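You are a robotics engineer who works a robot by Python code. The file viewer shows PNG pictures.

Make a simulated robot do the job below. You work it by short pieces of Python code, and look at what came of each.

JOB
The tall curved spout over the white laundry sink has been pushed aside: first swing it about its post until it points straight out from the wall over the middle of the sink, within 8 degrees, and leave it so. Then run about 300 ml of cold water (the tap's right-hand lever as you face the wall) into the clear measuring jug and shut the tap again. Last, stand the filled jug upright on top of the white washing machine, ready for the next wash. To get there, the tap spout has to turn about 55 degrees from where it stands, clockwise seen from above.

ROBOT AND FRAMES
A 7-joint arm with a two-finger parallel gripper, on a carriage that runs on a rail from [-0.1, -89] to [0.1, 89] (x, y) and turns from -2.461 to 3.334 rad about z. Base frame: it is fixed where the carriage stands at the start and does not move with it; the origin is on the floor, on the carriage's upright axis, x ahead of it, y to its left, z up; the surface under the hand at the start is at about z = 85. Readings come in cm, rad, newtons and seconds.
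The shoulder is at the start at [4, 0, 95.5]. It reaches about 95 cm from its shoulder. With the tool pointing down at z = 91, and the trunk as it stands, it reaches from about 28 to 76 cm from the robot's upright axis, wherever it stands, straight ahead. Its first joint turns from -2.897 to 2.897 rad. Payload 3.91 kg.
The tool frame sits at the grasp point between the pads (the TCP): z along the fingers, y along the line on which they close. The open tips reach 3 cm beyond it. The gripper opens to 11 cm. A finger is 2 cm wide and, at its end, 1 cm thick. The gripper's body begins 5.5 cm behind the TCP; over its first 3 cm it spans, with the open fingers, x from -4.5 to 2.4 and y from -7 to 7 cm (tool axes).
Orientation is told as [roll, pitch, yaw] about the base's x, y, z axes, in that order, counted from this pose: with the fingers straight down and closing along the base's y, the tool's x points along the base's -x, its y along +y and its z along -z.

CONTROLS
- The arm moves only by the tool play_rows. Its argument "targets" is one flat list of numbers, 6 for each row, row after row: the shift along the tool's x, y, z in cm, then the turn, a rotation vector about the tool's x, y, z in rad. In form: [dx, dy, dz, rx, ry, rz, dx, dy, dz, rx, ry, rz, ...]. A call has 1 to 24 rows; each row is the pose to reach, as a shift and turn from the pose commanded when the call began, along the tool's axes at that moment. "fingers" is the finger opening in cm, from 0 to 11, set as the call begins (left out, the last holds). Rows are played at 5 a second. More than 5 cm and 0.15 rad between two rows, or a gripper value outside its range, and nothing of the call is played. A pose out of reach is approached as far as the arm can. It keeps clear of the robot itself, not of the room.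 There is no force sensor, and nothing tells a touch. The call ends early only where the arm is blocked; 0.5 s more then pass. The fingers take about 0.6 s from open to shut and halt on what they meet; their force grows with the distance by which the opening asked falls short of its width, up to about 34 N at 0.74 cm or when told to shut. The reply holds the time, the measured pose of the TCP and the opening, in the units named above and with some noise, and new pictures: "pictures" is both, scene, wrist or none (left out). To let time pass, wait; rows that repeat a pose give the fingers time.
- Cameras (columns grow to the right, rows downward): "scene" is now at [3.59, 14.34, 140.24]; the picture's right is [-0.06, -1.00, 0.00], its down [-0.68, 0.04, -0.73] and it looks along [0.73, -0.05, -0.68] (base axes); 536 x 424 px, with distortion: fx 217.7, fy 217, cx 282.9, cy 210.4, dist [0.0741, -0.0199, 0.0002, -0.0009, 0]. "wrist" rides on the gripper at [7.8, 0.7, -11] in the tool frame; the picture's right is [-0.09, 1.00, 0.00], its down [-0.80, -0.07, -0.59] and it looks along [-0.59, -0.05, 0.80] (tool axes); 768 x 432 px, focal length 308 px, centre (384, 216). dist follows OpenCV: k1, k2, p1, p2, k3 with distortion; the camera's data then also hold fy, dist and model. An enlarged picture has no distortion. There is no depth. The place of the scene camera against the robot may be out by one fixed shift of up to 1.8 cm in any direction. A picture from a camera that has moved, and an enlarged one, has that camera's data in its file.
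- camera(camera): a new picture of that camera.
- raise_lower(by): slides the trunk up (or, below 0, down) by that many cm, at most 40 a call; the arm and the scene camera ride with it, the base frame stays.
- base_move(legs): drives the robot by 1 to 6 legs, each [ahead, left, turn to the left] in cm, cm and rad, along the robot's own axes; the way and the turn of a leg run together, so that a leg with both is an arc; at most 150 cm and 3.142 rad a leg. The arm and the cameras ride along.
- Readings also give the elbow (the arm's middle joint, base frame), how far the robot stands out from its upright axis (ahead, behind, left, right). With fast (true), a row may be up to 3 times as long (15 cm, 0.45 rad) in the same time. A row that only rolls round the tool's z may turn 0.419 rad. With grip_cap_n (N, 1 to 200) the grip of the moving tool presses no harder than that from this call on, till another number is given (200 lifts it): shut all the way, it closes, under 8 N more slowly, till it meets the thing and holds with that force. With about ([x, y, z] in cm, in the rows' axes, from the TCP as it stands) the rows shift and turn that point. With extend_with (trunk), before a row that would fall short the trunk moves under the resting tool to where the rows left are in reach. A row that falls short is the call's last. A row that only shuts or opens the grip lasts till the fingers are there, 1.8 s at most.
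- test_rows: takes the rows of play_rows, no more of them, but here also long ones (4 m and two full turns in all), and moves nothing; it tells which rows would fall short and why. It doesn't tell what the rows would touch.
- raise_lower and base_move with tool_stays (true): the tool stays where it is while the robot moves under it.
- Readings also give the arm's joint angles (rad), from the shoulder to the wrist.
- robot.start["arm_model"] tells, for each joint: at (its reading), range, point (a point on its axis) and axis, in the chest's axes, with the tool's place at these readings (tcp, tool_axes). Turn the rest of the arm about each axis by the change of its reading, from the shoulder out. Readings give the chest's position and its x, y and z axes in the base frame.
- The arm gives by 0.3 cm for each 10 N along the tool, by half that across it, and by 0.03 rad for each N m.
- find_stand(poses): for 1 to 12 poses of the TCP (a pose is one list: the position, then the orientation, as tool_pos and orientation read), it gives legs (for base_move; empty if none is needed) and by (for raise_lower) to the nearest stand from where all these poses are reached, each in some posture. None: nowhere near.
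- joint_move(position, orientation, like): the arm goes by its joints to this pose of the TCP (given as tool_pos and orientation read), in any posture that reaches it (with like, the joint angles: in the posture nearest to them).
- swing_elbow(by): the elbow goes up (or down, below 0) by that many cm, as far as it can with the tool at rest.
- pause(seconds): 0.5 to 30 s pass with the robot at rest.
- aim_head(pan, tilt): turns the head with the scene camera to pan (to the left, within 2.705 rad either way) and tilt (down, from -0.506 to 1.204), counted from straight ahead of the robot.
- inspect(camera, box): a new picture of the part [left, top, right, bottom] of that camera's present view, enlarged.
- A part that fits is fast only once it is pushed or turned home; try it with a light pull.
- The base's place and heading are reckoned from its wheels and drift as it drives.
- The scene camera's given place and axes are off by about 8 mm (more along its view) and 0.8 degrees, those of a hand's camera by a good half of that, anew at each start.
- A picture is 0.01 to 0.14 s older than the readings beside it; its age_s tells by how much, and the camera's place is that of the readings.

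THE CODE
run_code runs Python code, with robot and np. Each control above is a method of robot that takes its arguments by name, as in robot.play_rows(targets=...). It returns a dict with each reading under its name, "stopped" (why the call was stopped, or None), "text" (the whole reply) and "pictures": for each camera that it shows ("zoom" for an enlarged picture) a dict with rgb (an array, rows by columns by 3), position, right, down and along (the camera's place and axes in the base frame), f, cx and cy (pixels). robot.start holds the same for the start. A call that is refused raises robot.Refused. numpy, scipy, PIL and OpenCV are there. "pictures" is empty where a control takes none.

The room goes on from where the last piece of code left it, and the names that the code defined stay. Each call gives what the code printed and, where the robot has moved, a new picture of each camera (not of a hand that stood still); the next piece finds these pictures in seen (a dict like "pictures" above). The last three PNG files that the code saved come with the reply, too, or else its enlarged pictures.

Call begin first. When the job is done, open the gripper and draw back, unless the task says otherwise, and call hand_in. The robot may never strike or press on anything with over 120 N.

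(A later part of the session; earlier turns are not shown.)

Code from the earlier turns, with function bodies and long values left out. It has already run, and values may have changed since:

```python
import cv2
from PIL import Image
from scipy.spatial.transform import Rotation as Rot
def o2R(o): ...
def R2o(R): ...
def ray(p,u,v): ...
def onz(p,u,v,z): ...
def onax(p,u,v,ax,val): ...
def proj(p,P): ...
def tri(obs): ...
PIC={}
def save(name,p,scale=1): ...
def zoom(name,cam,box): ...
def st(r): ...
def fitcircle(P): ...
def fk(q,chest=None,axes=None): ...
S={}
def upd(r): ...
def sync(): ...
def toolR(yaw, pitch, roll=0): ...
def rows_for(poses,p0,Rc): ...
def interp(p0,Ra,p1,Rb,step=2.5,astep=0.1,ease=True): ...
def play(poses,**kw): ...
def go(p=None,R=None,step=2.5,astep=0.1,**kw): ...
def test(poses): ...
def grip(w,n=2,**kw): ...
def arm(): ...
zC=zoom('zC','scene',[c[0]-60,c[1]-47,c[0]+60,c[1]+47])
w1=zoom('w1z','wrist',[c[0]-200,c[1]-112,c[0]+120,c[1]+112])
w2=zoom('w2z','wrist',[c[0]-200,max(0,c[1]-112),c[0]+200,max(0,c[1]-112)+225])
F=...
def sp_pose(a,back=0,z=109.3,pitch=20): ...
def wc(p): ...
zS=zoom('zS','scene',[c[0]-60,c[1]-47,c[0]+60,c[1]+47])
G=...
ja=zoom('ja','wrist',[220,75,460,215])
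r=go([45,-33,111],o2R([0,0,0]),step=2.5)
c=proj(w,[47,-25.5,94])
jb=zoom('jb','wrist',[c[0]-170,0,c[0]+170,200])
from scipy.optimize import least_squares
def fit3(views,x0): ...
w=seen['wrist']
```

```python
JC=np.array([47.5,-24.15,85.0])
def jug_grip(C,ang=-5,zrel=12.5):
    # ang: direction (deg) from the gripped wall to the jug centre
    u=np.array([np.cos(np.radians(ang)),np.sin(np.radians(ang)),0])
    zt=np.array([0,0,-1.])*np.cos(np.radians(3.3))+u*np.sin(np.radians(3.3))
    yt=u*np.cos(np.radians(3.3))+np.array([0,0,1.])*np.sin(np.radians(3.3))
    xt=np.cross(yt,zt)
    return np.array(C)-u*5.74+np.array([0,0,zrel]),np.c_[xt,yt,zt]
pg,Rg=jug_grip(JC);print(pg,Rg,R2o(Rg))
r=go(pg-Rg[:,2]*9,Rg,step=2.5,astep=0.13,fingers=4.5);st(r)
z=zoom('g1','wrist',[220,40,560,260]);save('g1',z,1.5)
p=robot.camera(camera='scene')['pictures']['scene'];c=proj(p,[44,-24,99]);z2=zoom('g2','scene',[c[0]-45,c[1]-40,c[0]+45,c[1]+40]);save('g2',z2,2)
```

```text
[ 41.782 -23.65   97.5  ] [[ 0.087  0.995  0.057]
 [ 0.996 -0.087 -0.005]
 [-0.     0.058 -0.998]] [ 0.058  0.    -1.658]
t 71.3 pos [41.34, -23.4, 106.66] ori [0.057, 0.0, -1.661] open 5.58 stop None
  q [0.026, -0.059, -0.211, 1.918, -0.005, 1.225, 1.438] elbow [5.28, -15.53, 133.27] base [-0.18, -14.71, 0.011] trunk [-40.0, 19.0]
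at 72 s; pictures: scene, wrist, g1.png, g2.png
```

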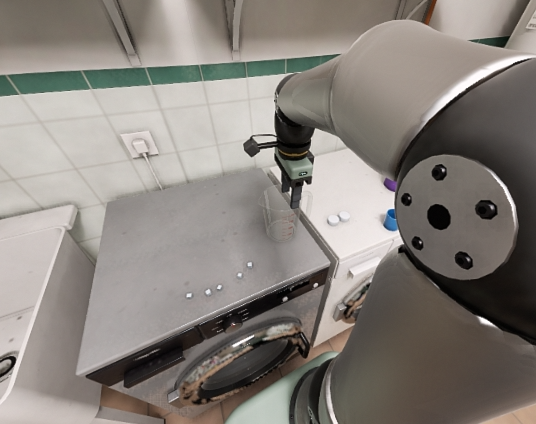

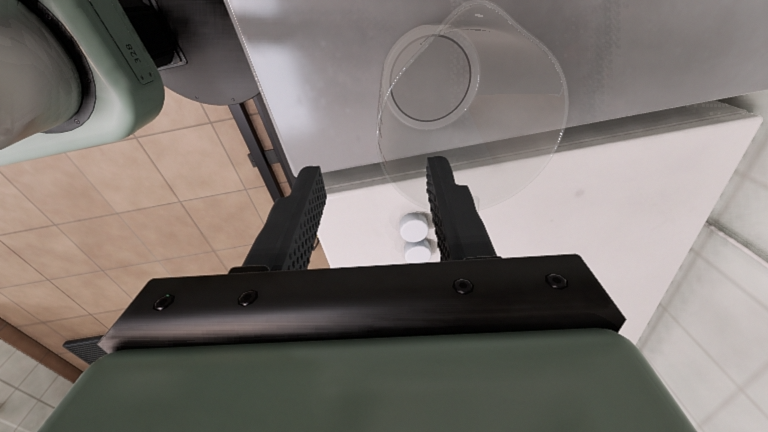

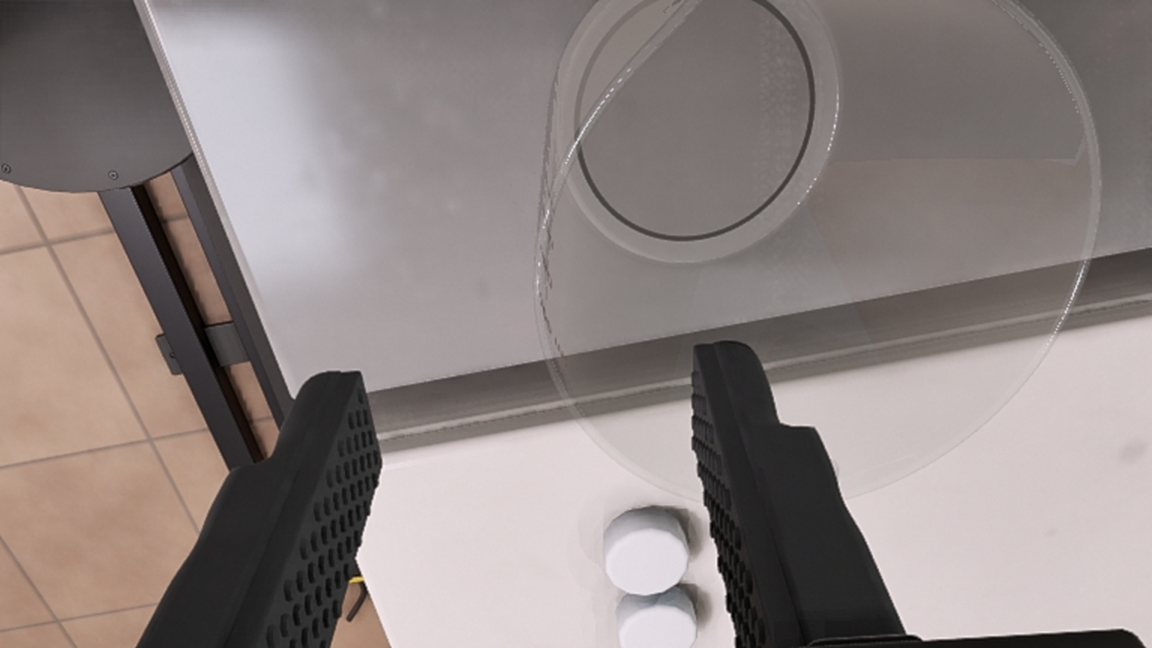

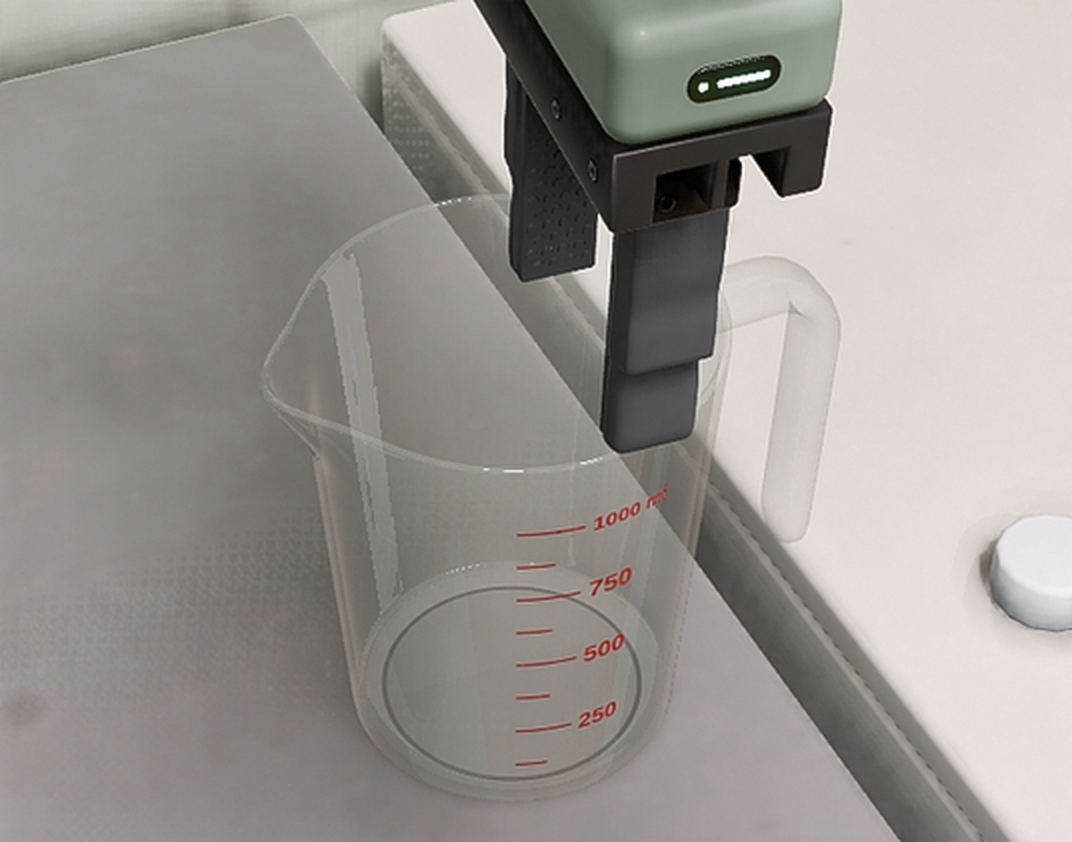

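```python
g1=PIC['g1']
print('rim',fit3([(wc(jb),[(530,276),(600,230),(715,201),(800,213),(465,347),(424,480),(460,597)],1.5),(wc(g1),[(538,280),(548,205),(575,145),(552,365),(620,460),(1097,195),(1072,90),(1075,295),(980,425)],1.5)],[47,-25,100,5.8]))
print('foot',fit3([(wc(jb),[(437,305),(565,176),(667,280),(538,413),(630,372),(470,220)],1.5),(wc(g1),[(685,239),(812,100),(580,145),(770,195),(612,205),(770,7)],1.5)],[47,-25,85,4]))
r=go(pg,Rg,step=1.5,fingers=3.5);st(r)
z=zoom('g3','wrist',[220,40,560,260]);save('g3',z,1.5)
```

```text
rim (array([ 47.504, -24.086,  99.246,   5.926]), np.float64(0.13102320800943712))
foot (array([ 47.617, -24.025,  84.363,   4.115]), np.float64(0.1380399313047973))
t 73.9 pos [41.92, -23.39, 97.5] ori [0.057, 0.0, -1.661] open 3.48 stop None
  q [0.035, 0.033, -0.215, 2.082, 0.017, 0.97, 1.414] elbow [8.5, -15.33, 133.35] base [-0.18, -14.71, 0.011] trunk [-40.0, 19.0]
at 74 s; pictures: scene, wrist, g3.png
```

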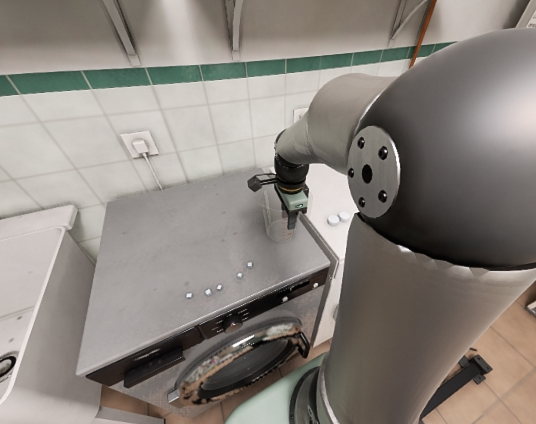

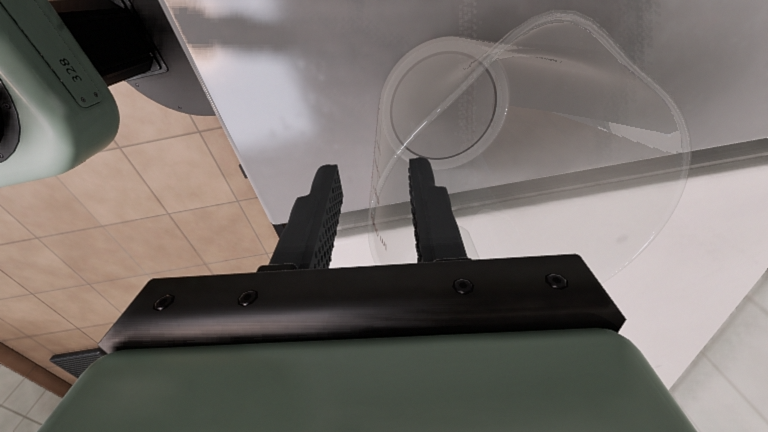

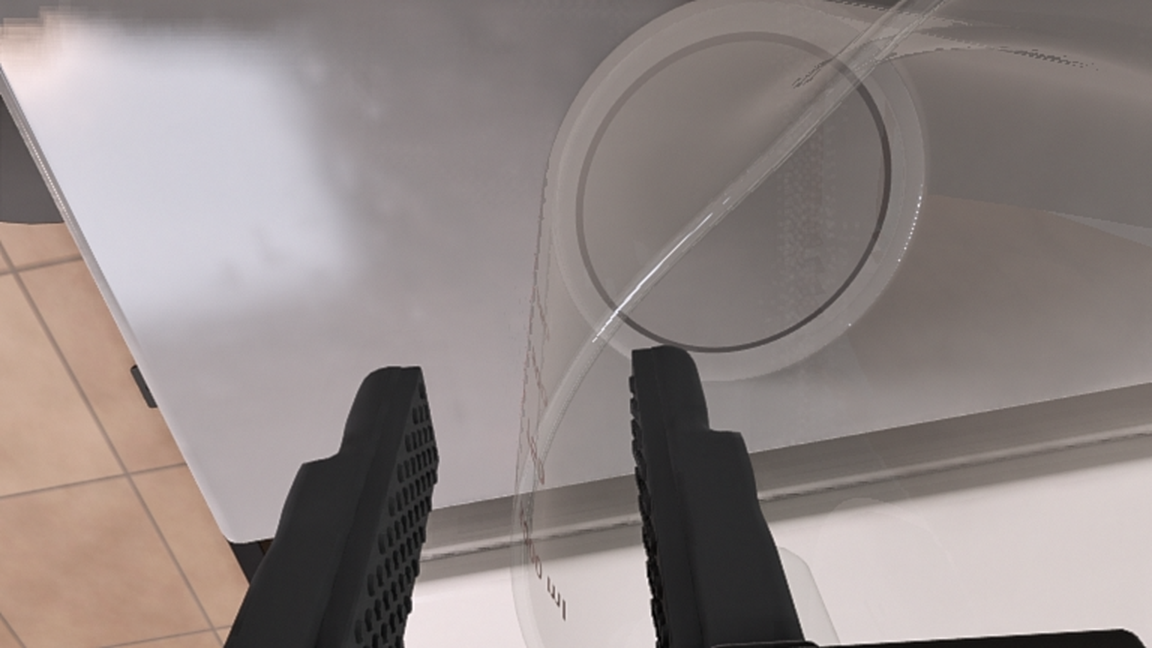

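```python
r=grip(0,n=8,grip_cap_n=30);st(r)
PIC['hold0']=robot.camera(camera='wrist')['pictures']['wrist']
r=go(pg+[0,0,6],step=1.2);st(r)
PIC['hold1']=robot.camera(camera='wrist')['pictures']['wrist']
Image.fromarray(np.vstack([PIC['hold0']['rgb'][:300],PIC['hold1']['rgb'][:300]])).resize((1152,900)).save('hold.png')
```

```text
t 76.7 pos [41.95, -23.4, 97.53] ori [0.06, -0.001, -1.664] open 0.42 stop None
  q [0.035, 0.031, -0.215, 2.084, 0.019, 0.967, 1.415] elbow [9.14, -15.49, 133.26] base [-0.18, -14.71, 0.011] trunk [-40.0, 19.0]
t 78.7 pos [41.88, -23.52, 103.58] ori [0.055, 0.0, -1.662] open 0.41 stop None
  q [0.033, -0.024, -0.209, 1.965, 0.002, 1.147, 1.429] elbow [6.78, -15.42, 133.66] base [-0.18, -14.71, 0.011] trunk [-40.0, 19.0]
at 79 s; pictures: scene, wrist, hold.png
```

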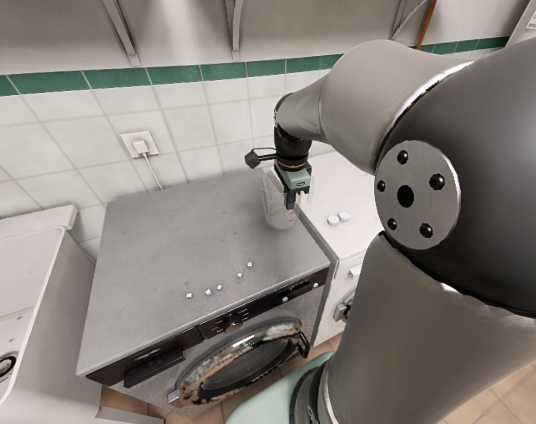

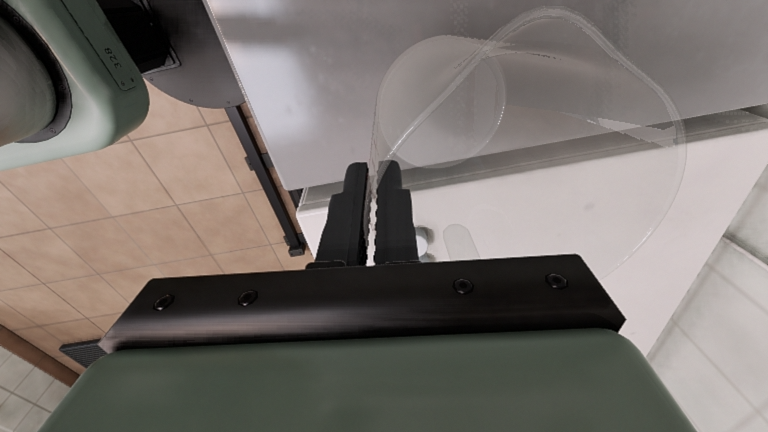

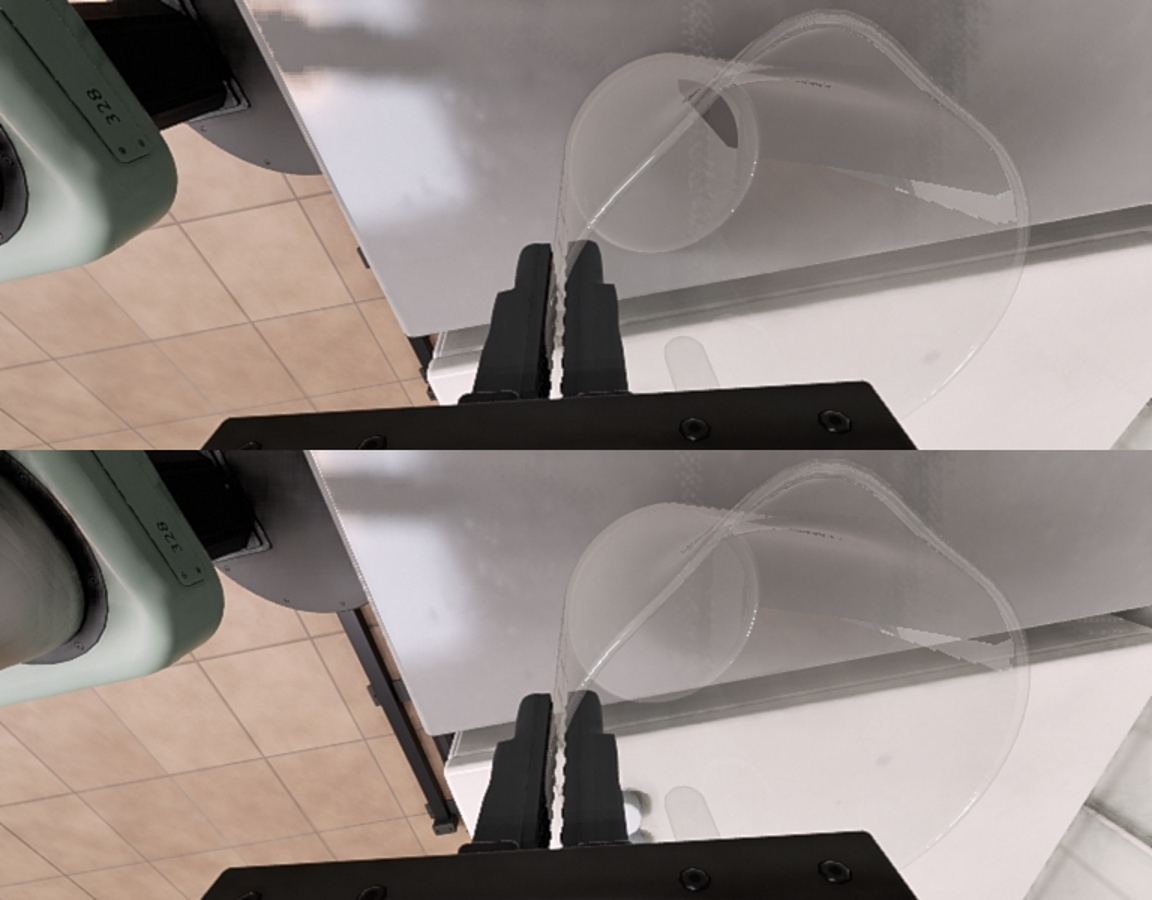

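```python
r=go([42,-18,110],step=2);st(r)
r=upd(robot.base_move(legs=[[0,63,-0.005]]));st(r)
r=upd(robot.aim_head(pan=-0.1,tilt=0.45));sync();st(S['r'])
p=robot.camera(camera='scene')['pictures']['scene'];PIC['sD']=p
c=proj(p,[80,65,99]);zD=zoom('zD','scene',[c[0]-60,c[1]-47,c[0]+60,c[1]+47]);save('zD',zD,2)
c=proj(p,[60,65,54]);zS2=zoom('zS2','scene',[c[0]-60,c[1]-47,c[0]+60,c[1]+47]);save('zS2',zS2,2)
```

```text
t 80.8 pos [41.98, -17.7, 110.04] ori [0.055, 0.0, -1.662] open 0.41 stop None
  q [-0.035, -0.073, -0.122, 1.834, -0.01, 1.325, 1.588] elbow [4.95, -14.9, 133.39] base [-0.18, -14.71, 0.011] trunk [-40.0, 19.0]
t 84.3 pos [42.09, 42.51, 109.87] ori [0.057, 0.0, -1.677] open 0.41 stop None
  q [-0.035, -0.073, -0.122, 1.834, -0.01, 1.325, 1.587] elbow [5.0, 46.04, 133.41] base [-0.21, 46.17, -0.0] trunk [-40.0, 19.0]
t 86.0 pos [42.13, 42.54, 109.94] ori [0.057, 0.0, -1.677] open 0.41 stop None
  q [-0.035, -0.073, -0.122, 1.834, -0.01, 1.325, 1.588] elbow [5.0, 46.04, 133.41] base [-0.21, 46.21, -0.0] trunk [-40.0, 19.0]
at 86 s; pictures: scene, wrist, zD.png, zS2.png
```

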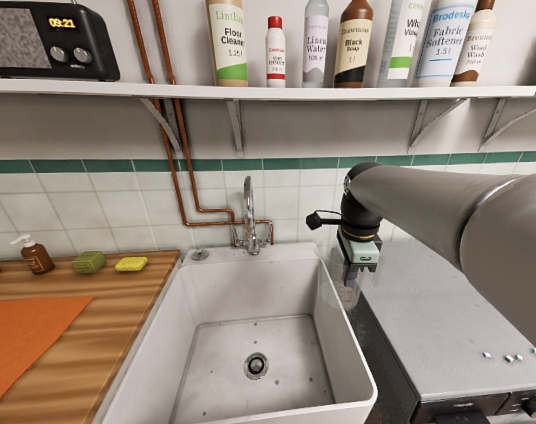

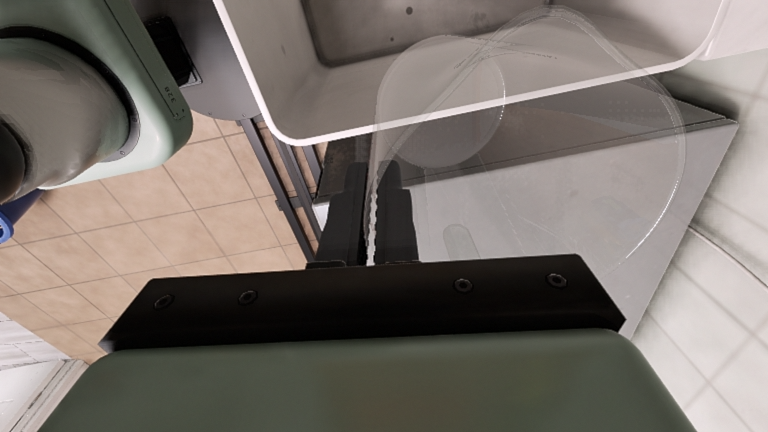

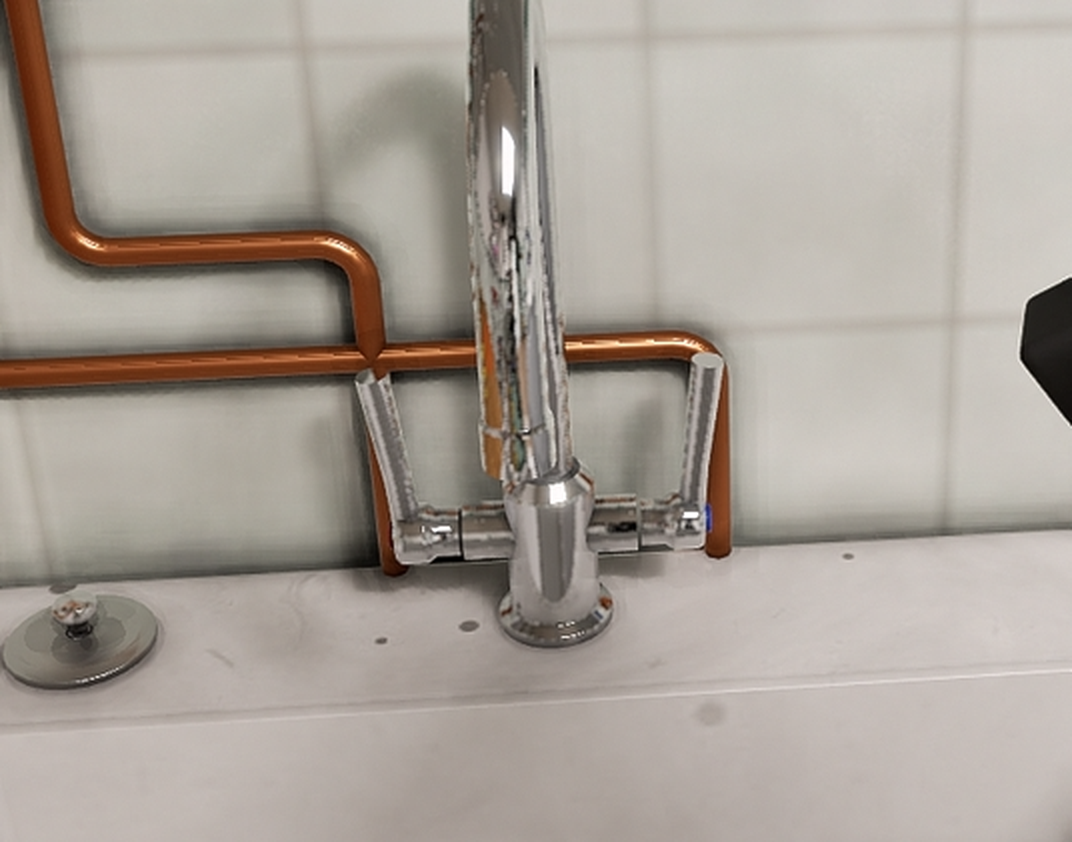

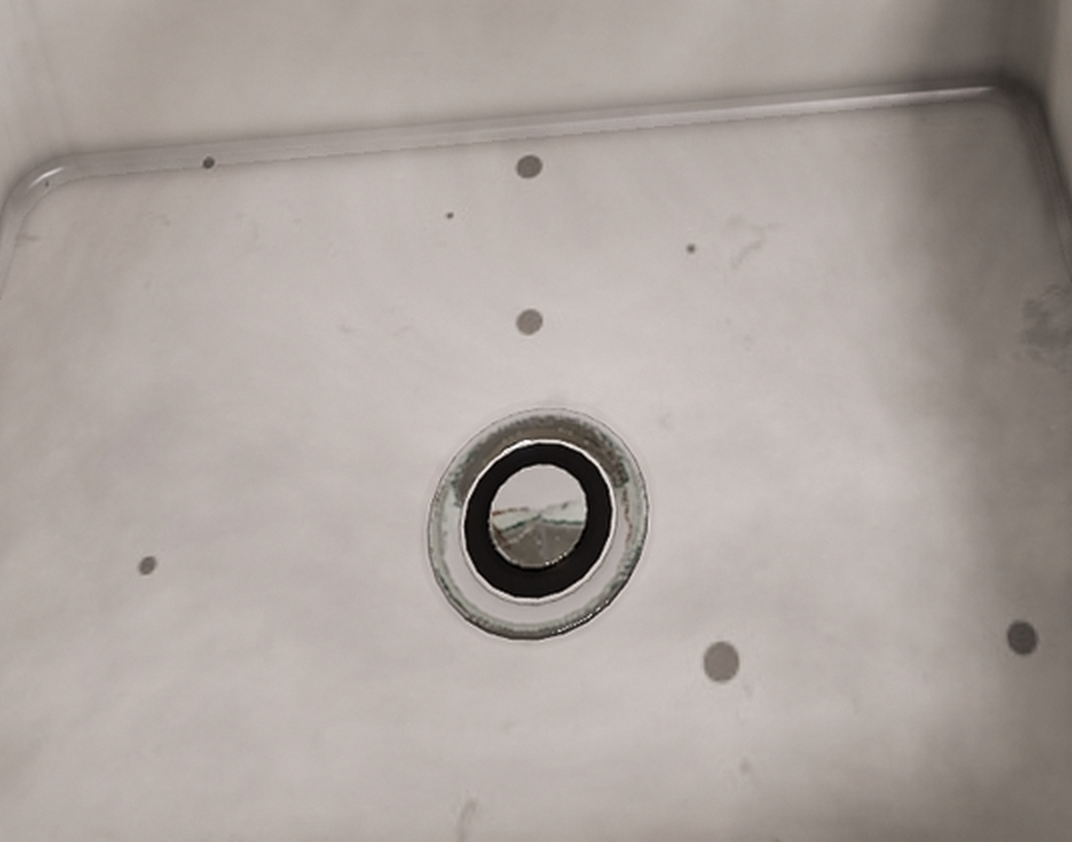

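```python
for n,b in {'s1':(1022,638),'s2':(721,662),'s3':(529,322),'s4':(148,565),'s5':(691,248)}.items():
    a=G[n][2];print(n,onz(zS2,b[0]/2,b[1]/2,54.9)-onz(zS,a[0]/2,a[1]/2,54.9))
for n,b,zz in [('Rtip',(707,359),99.3),('spot1',(468,626),85.8),('spot2',(381,640),85.8),('Ltip',(373,375),99.3)]:
    a=F[n][2];print(n,onz(zD,b[0]/2,b[1]/2,zz)-onz(zC,a[0]/2,a[1]/2,zz))
print('nozzle',onz(zD,513/2,473/2,106.35))
pt,Rt=jug_grip([66.5,65.2,54.9],ang=0,zrel=12.6)
print(pt)
test([(np.array([46,65,106.]),Rt),(np.array([47,65,72.]),Rt),(pt+[0,0,2.5],Rt),(pt,Rt)])
```

```text
s1 [-0.023 -0.011  0.   ]
s2 [-0.029 -0.013  0.   ]
s3 [0.005 0.037 0.   ]
s4 [ 0.017 -0.012  0.   ]
s5 [0.049 0.017 0.   ]
Rtip [0.075 0.02  0.   ]
spot1 [0.031 0.022 0.   ]
spot2 [ 0.034  0.04  -0.   ]
Ltip [0.066 0.003 0.   ]
nozzle [ 64.288  64.759 106.35 ]
[60.76 65.2  67.5 ]
every row is in reach
at 86 s; pictures: scene, wrist
```

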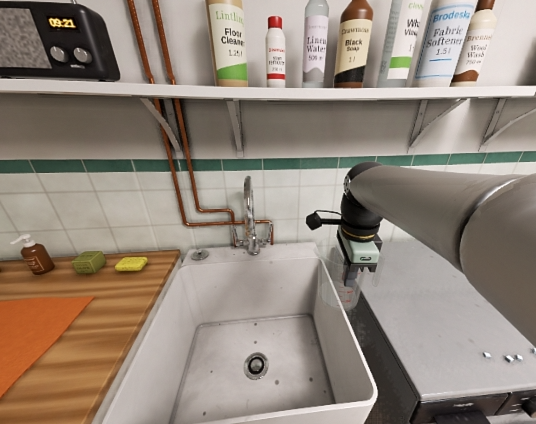

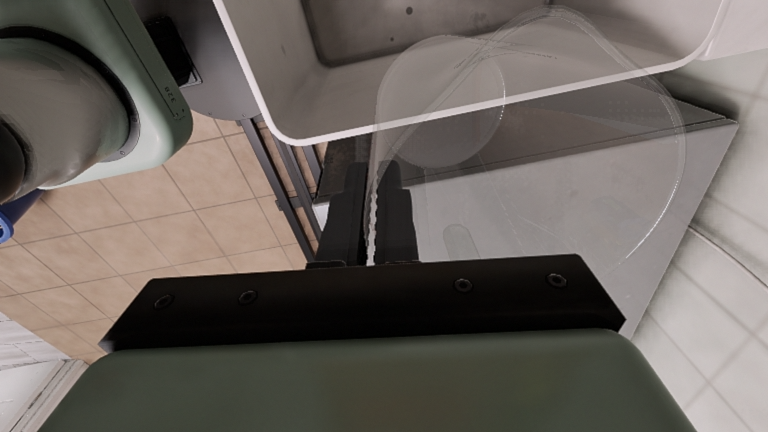

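```python
JS=np.array([66.4,64.9,54.9])
pt,Rt=jug_grip(JS,ang=8,zrel=12.6);print(pt)
r=go([45,62,106],Rt,step=2.5);st(r)
r=go([47,63,73],Rt,step=2.5);st(r);arm()
def seg_d(P,a,b):
    t=np.clip((P-a)@(b-a)/((b-a)@(b-a)),0,1);return np.linalg.norm(P-a-t*(b-a))
def clear():
    r=S['r'];pts,R=fk(r['joint angles'],r['chest position'],r['chest axes'])
    print('nozzle-forearm axis',seg_d(np.array([64.75,64.9,106.4]),pts[4],pts[5]),'forearm pts',pts[4],pts[5])
clear()
```

```text
[60.716 64.101 67.5  ]
t 89.5 pos [44.94, 61.78, 106.09] ori [0.052, 0.001, -1.436] open 0.42 stop None
  q [-0.258, 0.086, 0.119, 1.77, -0.023, 1.234, 1.813] elbow [10.75, 48.31, 133.17] base [-0.21, 46.21, -0.0] trunk [-40.0, 19.0]
t 93.4 pos [47.1, 62.8, 73.14] ori [0.052, 0.001, -1.436] open 0.42 stop None
  q [-0.333, 0.628, 0.051, 2.047, -0.099, 0.417, 1.894] elbow [27.96, 54.75, 124.17] base [-0.21, 46.21, -0.0] trunk [-40.0, 19.0]
elbow [ 27.967  54.705 124.026] wrist [45.894 62.657 93.603] tcp [46.965 62.85  73.132]
nozzle-forearm axis 22.66471098337577 forearm pts [ 35.853  58.049 115.448] [45.894 62.657 93.603]
at 93 s; pictures: scene, wrist
```

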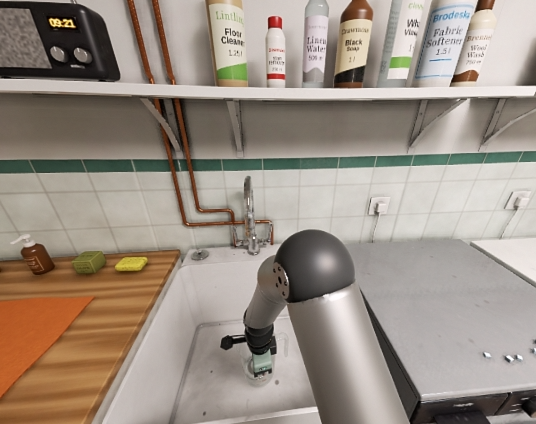

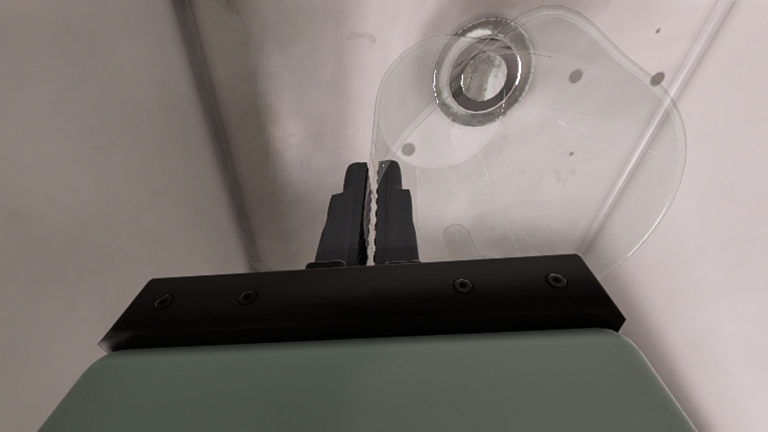

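```python
w5=seen['wrist']
r=go(pt+[-5,0,3],Rt,step=2);st(r);clear()
r=go(pt+[0,0,1.2],Rt,step=1.2);st(r);clear()
z=zoom('d1','wrist',[300,0,700,225]);save('d1',z,1.5)
w6=robot.camera(camera='wrist')['pictures']['wrist']
print('s3 pred',proj(wc(z),[65.69,65.25,54.9])*1.5)
```

```text
t 95.2 pos [55.68, 64.01, 70.42] ori [0.056, -0.001, -1.431] open 0.42 stop None
  q [-0.284, 0.817, 0.072, 1.738, -0.126, 0.536, 1.869] elbow [33.07, 54.81, 118.81] base [-0.21, 46.21, -0.0] trunk [-40.0, 19.0]
nozzle-forearm axis 17.083229241300906 forearm pts [ 41.955  58.43  111.296] [54.452 63.839 90.953]
t 97.1 pos [60.64, 63.9, 68.68] ori [0.058, -0.001, -1.431] open 0.42 stop None
  q [-0.258, 0.934, 0.072, 1.541, -0.117, 0.614, 1.824] elbow [35.56, 54.85, 115.23] base [-0.21, 46.21, -0.0] trunk [-40.0, 19.0]
nozzle-forearm axis 14.942286030806267 forearm pts [ 45.261  58.165 108.384] [59.426 63.672 89.193]
s3 pred [388.13 282.98]
at 97 s; pictures: scene, wrist, d1.png
```

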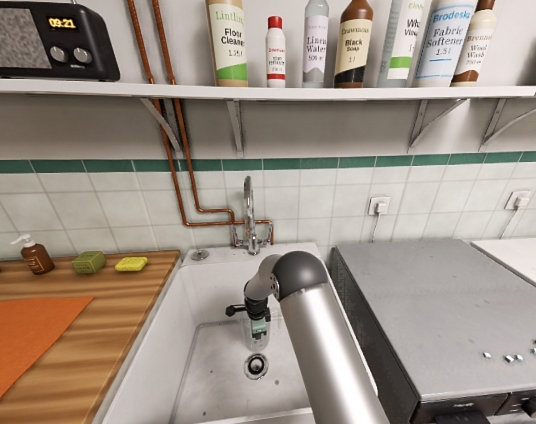

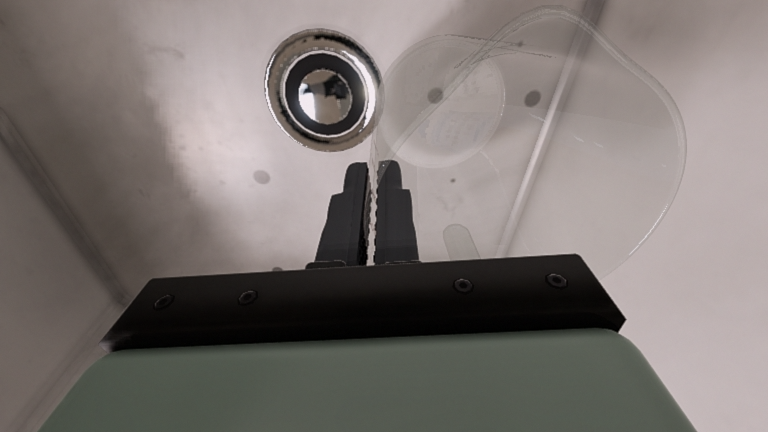

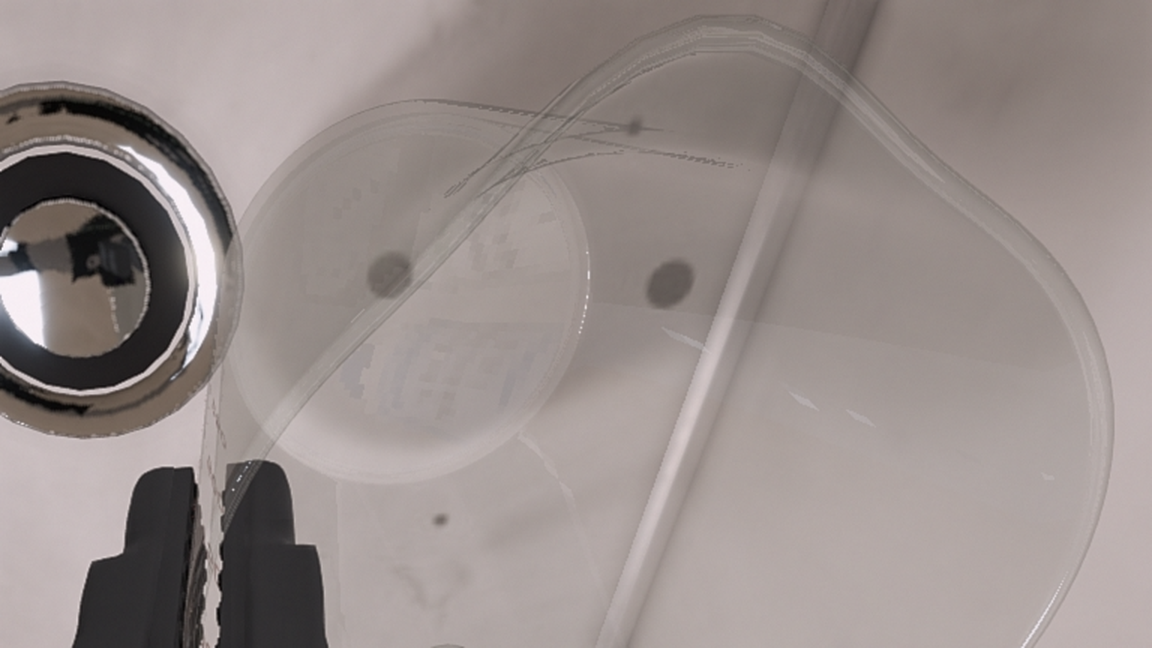

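```python
JS=np.array([66.9,64.9,54.9])
pt,Rt=jug_grip(JS,ang=8,zrel=12.6)
ims=[]
for dz in (1.0,0.4,0.1,-0.1):
    r=go(pt+[0,0,dz],Rt,step=0.4);print(dz,S['cp'],r['tool_pos'],r['orientation'])
    z=robot.inspect(camera='wrist',box=[340,15,560,185])['pictures']['zoom'];ims.append(cv2.resize(z['rgb'],(560,432)))
Image.fromarray(np.vstack([np.hstack(ims[:2]),np.hstack(ims[2:])])).save('low.png')
```

```text
1.0 [61.216 64.101 68.5  ] [61.08, 63.95, 68.65] [0.058, -0.001, -1.431]
0.4 [61.216 64.101 67.9  ] [61.03, 63.83, 68.05] [0.058, -0.001, -1.431]
0.1 [61.216 64.101 67.6  ] [61.06, 63.83, 67.76] [0.058, -0.001, -1.431]
-0.1 [61.216 64.101 67.4  ] [61.09, 64.03, 67.51] [0.064, 0.0, -1.431]
at 100 s; pictures: scene, wrist, low.png
```

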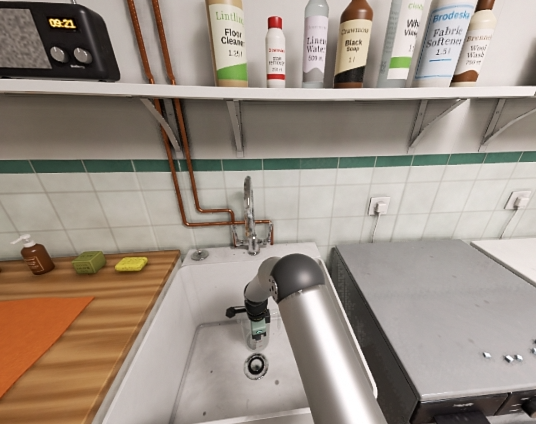

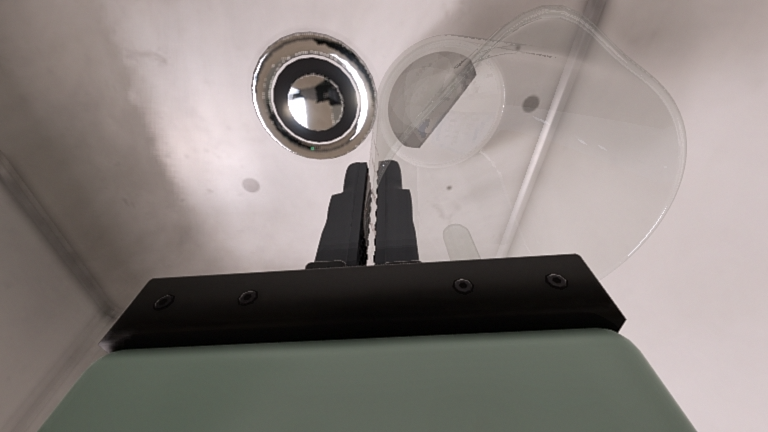

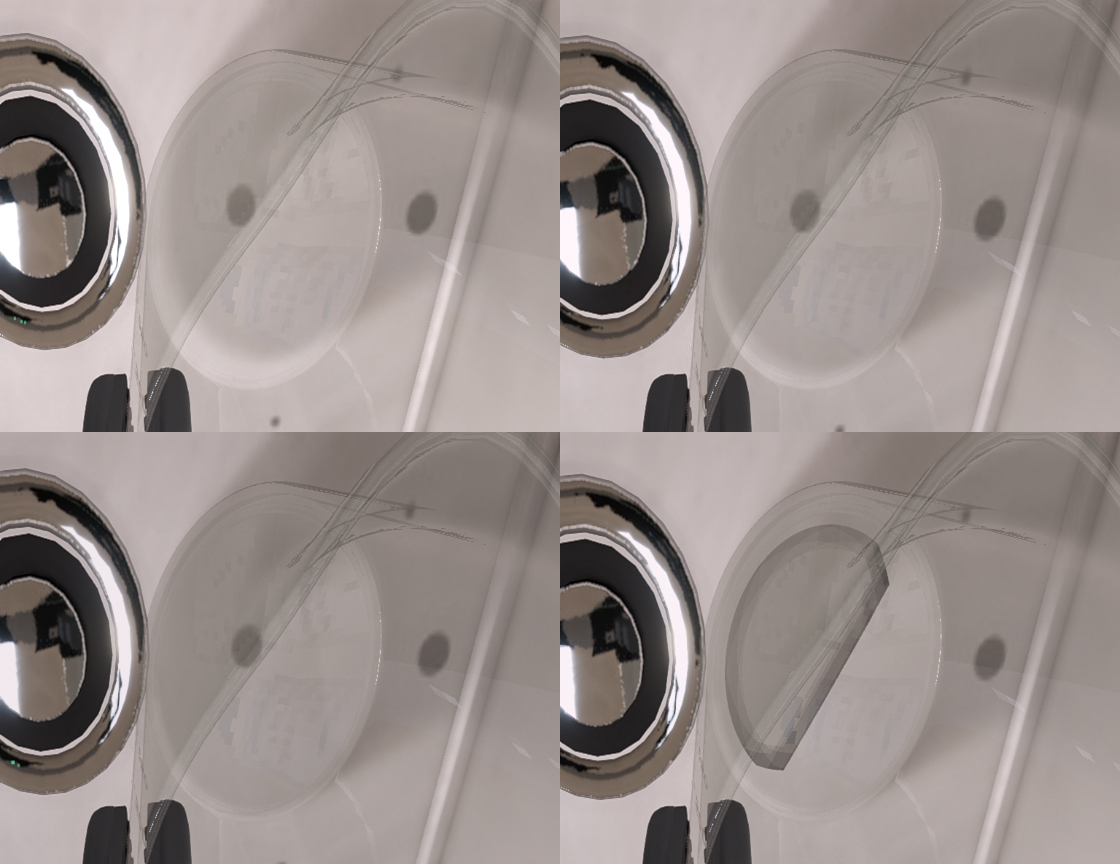

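```python
PT_SINK=S['cp'].copy();RT_SINK=S['cR'].copy()
r=grip(3.5,n=6);st(r)
PIC['rel']=robot.camera(camera='wrist')['pictures']['wrist'];save('rel',PIC['rel'])
r=go(S['cp']-S['cR'][:,2]*6.8,step=1.2);st(r);clear()
r=go([49,63,78],step=2);st(r);clear()
```

```text
t 101.4 pos [61.16, 63.91, 67.32] ori [0.057, 0.0, -1.434] open 3.53 stop None
  q [-0.258, 0.97, 0.072, 1.51, -0.113, 0.609, 1.819] elbow [36.41, 55.15, 114.03] base [-0.21, 46.21, -0.0] trunk [-40.0, 19.0]
t 103.7 pos [60.85, 63.91, 74.04] ori [0.057, 0.0, -1.434] open 3.53 stop None
  q [-0.257, 0.838, 0.073, 1.548, -0.094, 0.703, 1.805] elbow [33.56, 54.55, 118.08] base [-0.21, 46.21, -0.0] trunk [-40.0, 19.0]
nozzle-forearm axis 11.959171116761423 forearm pts [ 43.809  57.77  112.373] [59.57  63.7   94.606]
t 106.0 pos [48.88, 62.64, 78.16] ori [0.06, 0.001, -1.432] open 3.53 stop None
  q [-0.293, 0.546, 0.08, 1.99, -0.098, 0.553, 1.873] elbow [25.91, 53.15, 126.07] base [-0.21, 46.21, -0.0] trunk [-40.0, 19.0]
nozzle-forearm axis 18.93143524331583 forearm pts [ 34.864  56.815 118.711] [47.656 62.493 98.627]
at 106 s; pictures: scene, wrist, rel.png
```

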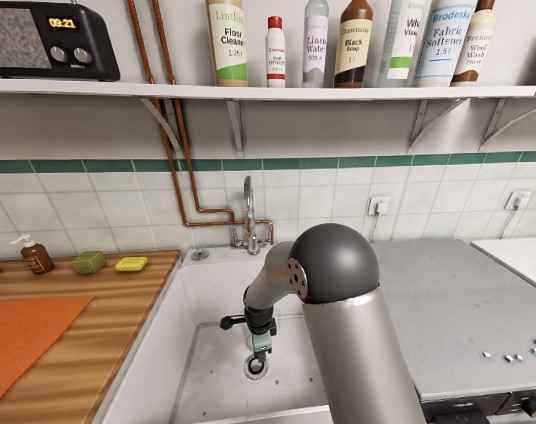

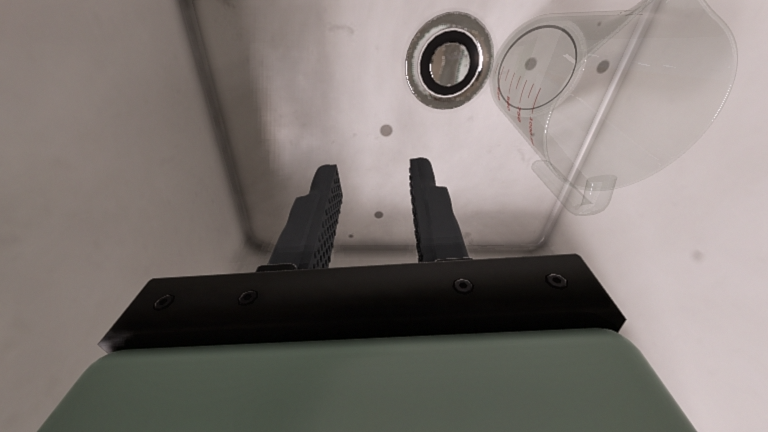

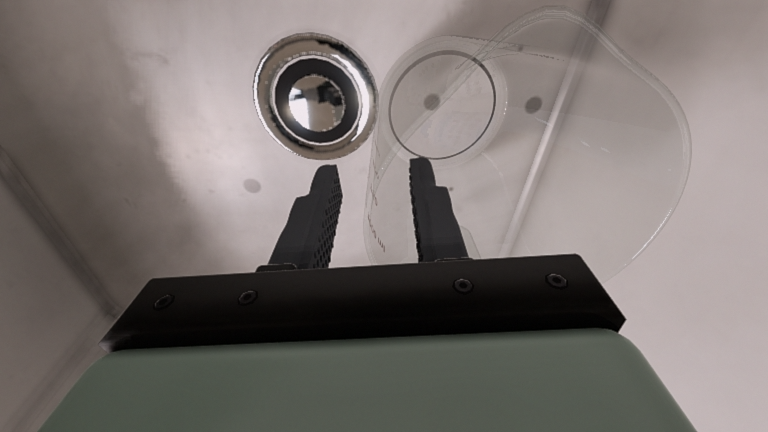

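```python
print('pipe',tri([(wc(w1),636/1.5,163/1.5),(wc(w2),372/1.5,40/1.5)]))
print('rod low',tri([(wc(w1),654/1.5,258/1.5),(wc(w2),468/1.5,160/1.5)]))
r=go([45,58,102],step=3);st(r)
r=go([46,48,108],o2R([0,0,0]),step=3,astep=0.13);st(r)
HP=np.array([84.3,57.5,91.0]);LG=np.array([84.35,57.55,97.4])
RL=toolR(45,35)
def lev_pose(th,back=1.6):
    Q=Rot.from_euler('y',-th,degrees=True).as_matrix()
    return HP+Q@(LG-back*RL[:,2]-HP),Q@RL
test([lev_pose(0,14),lev_pose(0)]+[lev_pose(t) for t in (10,20,30,40)])
r=go(*lev_pose(0,16),step=3,astep=0.1,fingers=3.2);st(r);arm()
```

```text
pipe (array([88.827, 56.976, 85.85 ]), [0.11, 0.11])
rod low (array([84.346, 58.24 , 92.23 ]), [0.01, 0.01])
t 108.9 pos [45.0, 57.81, 102.04] ori [0.056, 0.003, -1.434] open 3.53 stop None
  q [-0.209, 0.079, 0.075, 1.892, -0.012, 1.115, 1.719] elbow [10.54, 47.65, 132.77] base [-0.21, 46.21, -0.0] trunk [-40.0, 19.0]
t 112.3 pos [45.99, 47.91, 108.06] ori [0.0, 0.0, 0.002] open 3.53 stop None
  q [-0.026, 0.059, 0.014, 1.744, -0.002, 1.34, 0.035] elbow [10.35, 46.5, 132.94] base [-0.21, 46.21, -0.0] trunk [-40.0, 19.0]
every row is in reach
t 116.1 pos [75.13, 47.95, 106.46] ori [-0.004, -0.957, 0.785] open 3.23 stop None
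  q [0.363, 0.611, 0.323, 1.269, 0.794, 0.808, -1.367] elbow [27.61, 38.59, 124.4] base [-0.21, 46.21, -0.0] trunk [-40.0, 19.0]
elbow [ 27.552  38.569 124.551] wrist [ 63.107  36.232 118.181] tcp [ 75.011  48.048 106.394]
at 116 s; pictures: scene, wrist
```

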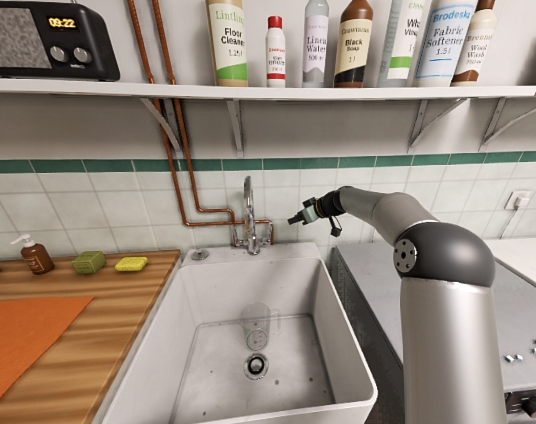

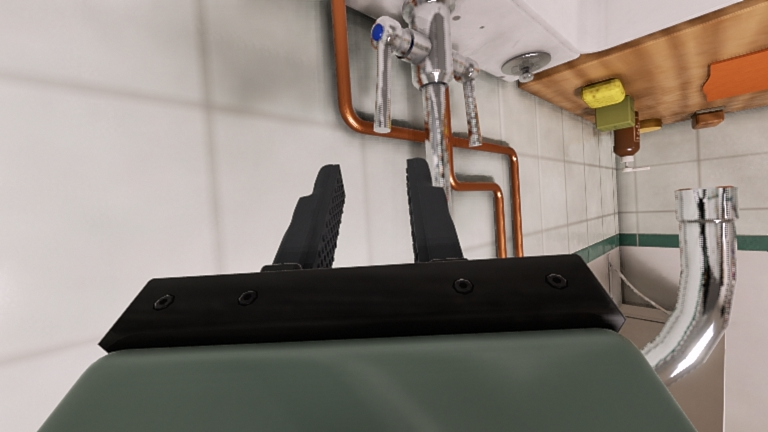

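```python
wl0=robot.camera(camera='wrist')['pictures']['wrist']
print('pred tip',proj(wc(wl0),[84.39,57.38,99.34]),'blue',proj(wc(wl0),[84.26,57.43,91.0]))
r=go(*lev_pose(0,6),step=1.5);st(r)
z=zoom('l1','wrist',[230,20,550,260]);save('l1',z,1.5)
print('pred tip',proj(wc(z),[84.39,57.38,99.34])*1.5,'blue',proj(wc(z),[84.26,57.43,91.0])*1.5,'grip pt',proj(wc(z),LG)*1.5)
r=robot.aim_head(pan=0.05,tilt=0.8);p=r['pictures']['scene'];PIC['sE']=p
c=proj(p,[66,64,62]);print(c);JB=[int(c[0]-42),int(c[1]-33),int(c[0]+42),int(c[1]+33)]
e0=zoom('e0','scene',JB);save('e0',e0,2)
```

```text
pred tip [382.657 128.58 ] blue [377.343  30.748]
t 118.5 pos [80.86, 53.94, 100.84] ori [-0.005, -0.96, 0.784] open 3.23 stop None
  q [0.216, 0.798, 0.3, 1.094, 0.744, 0.716, -1.3] elbow [33.15, 41.05, 119.55] base [-0.21, 46.21, -0.0] trunk [-40.0, 19.0]
pred tip [548.805 451.139] blue [528.509  68.352] grip pt [549.821 363.467]
[284.477 230.325]
at 120 s; pictures: scene, wrist, l1.png, e0.png
```

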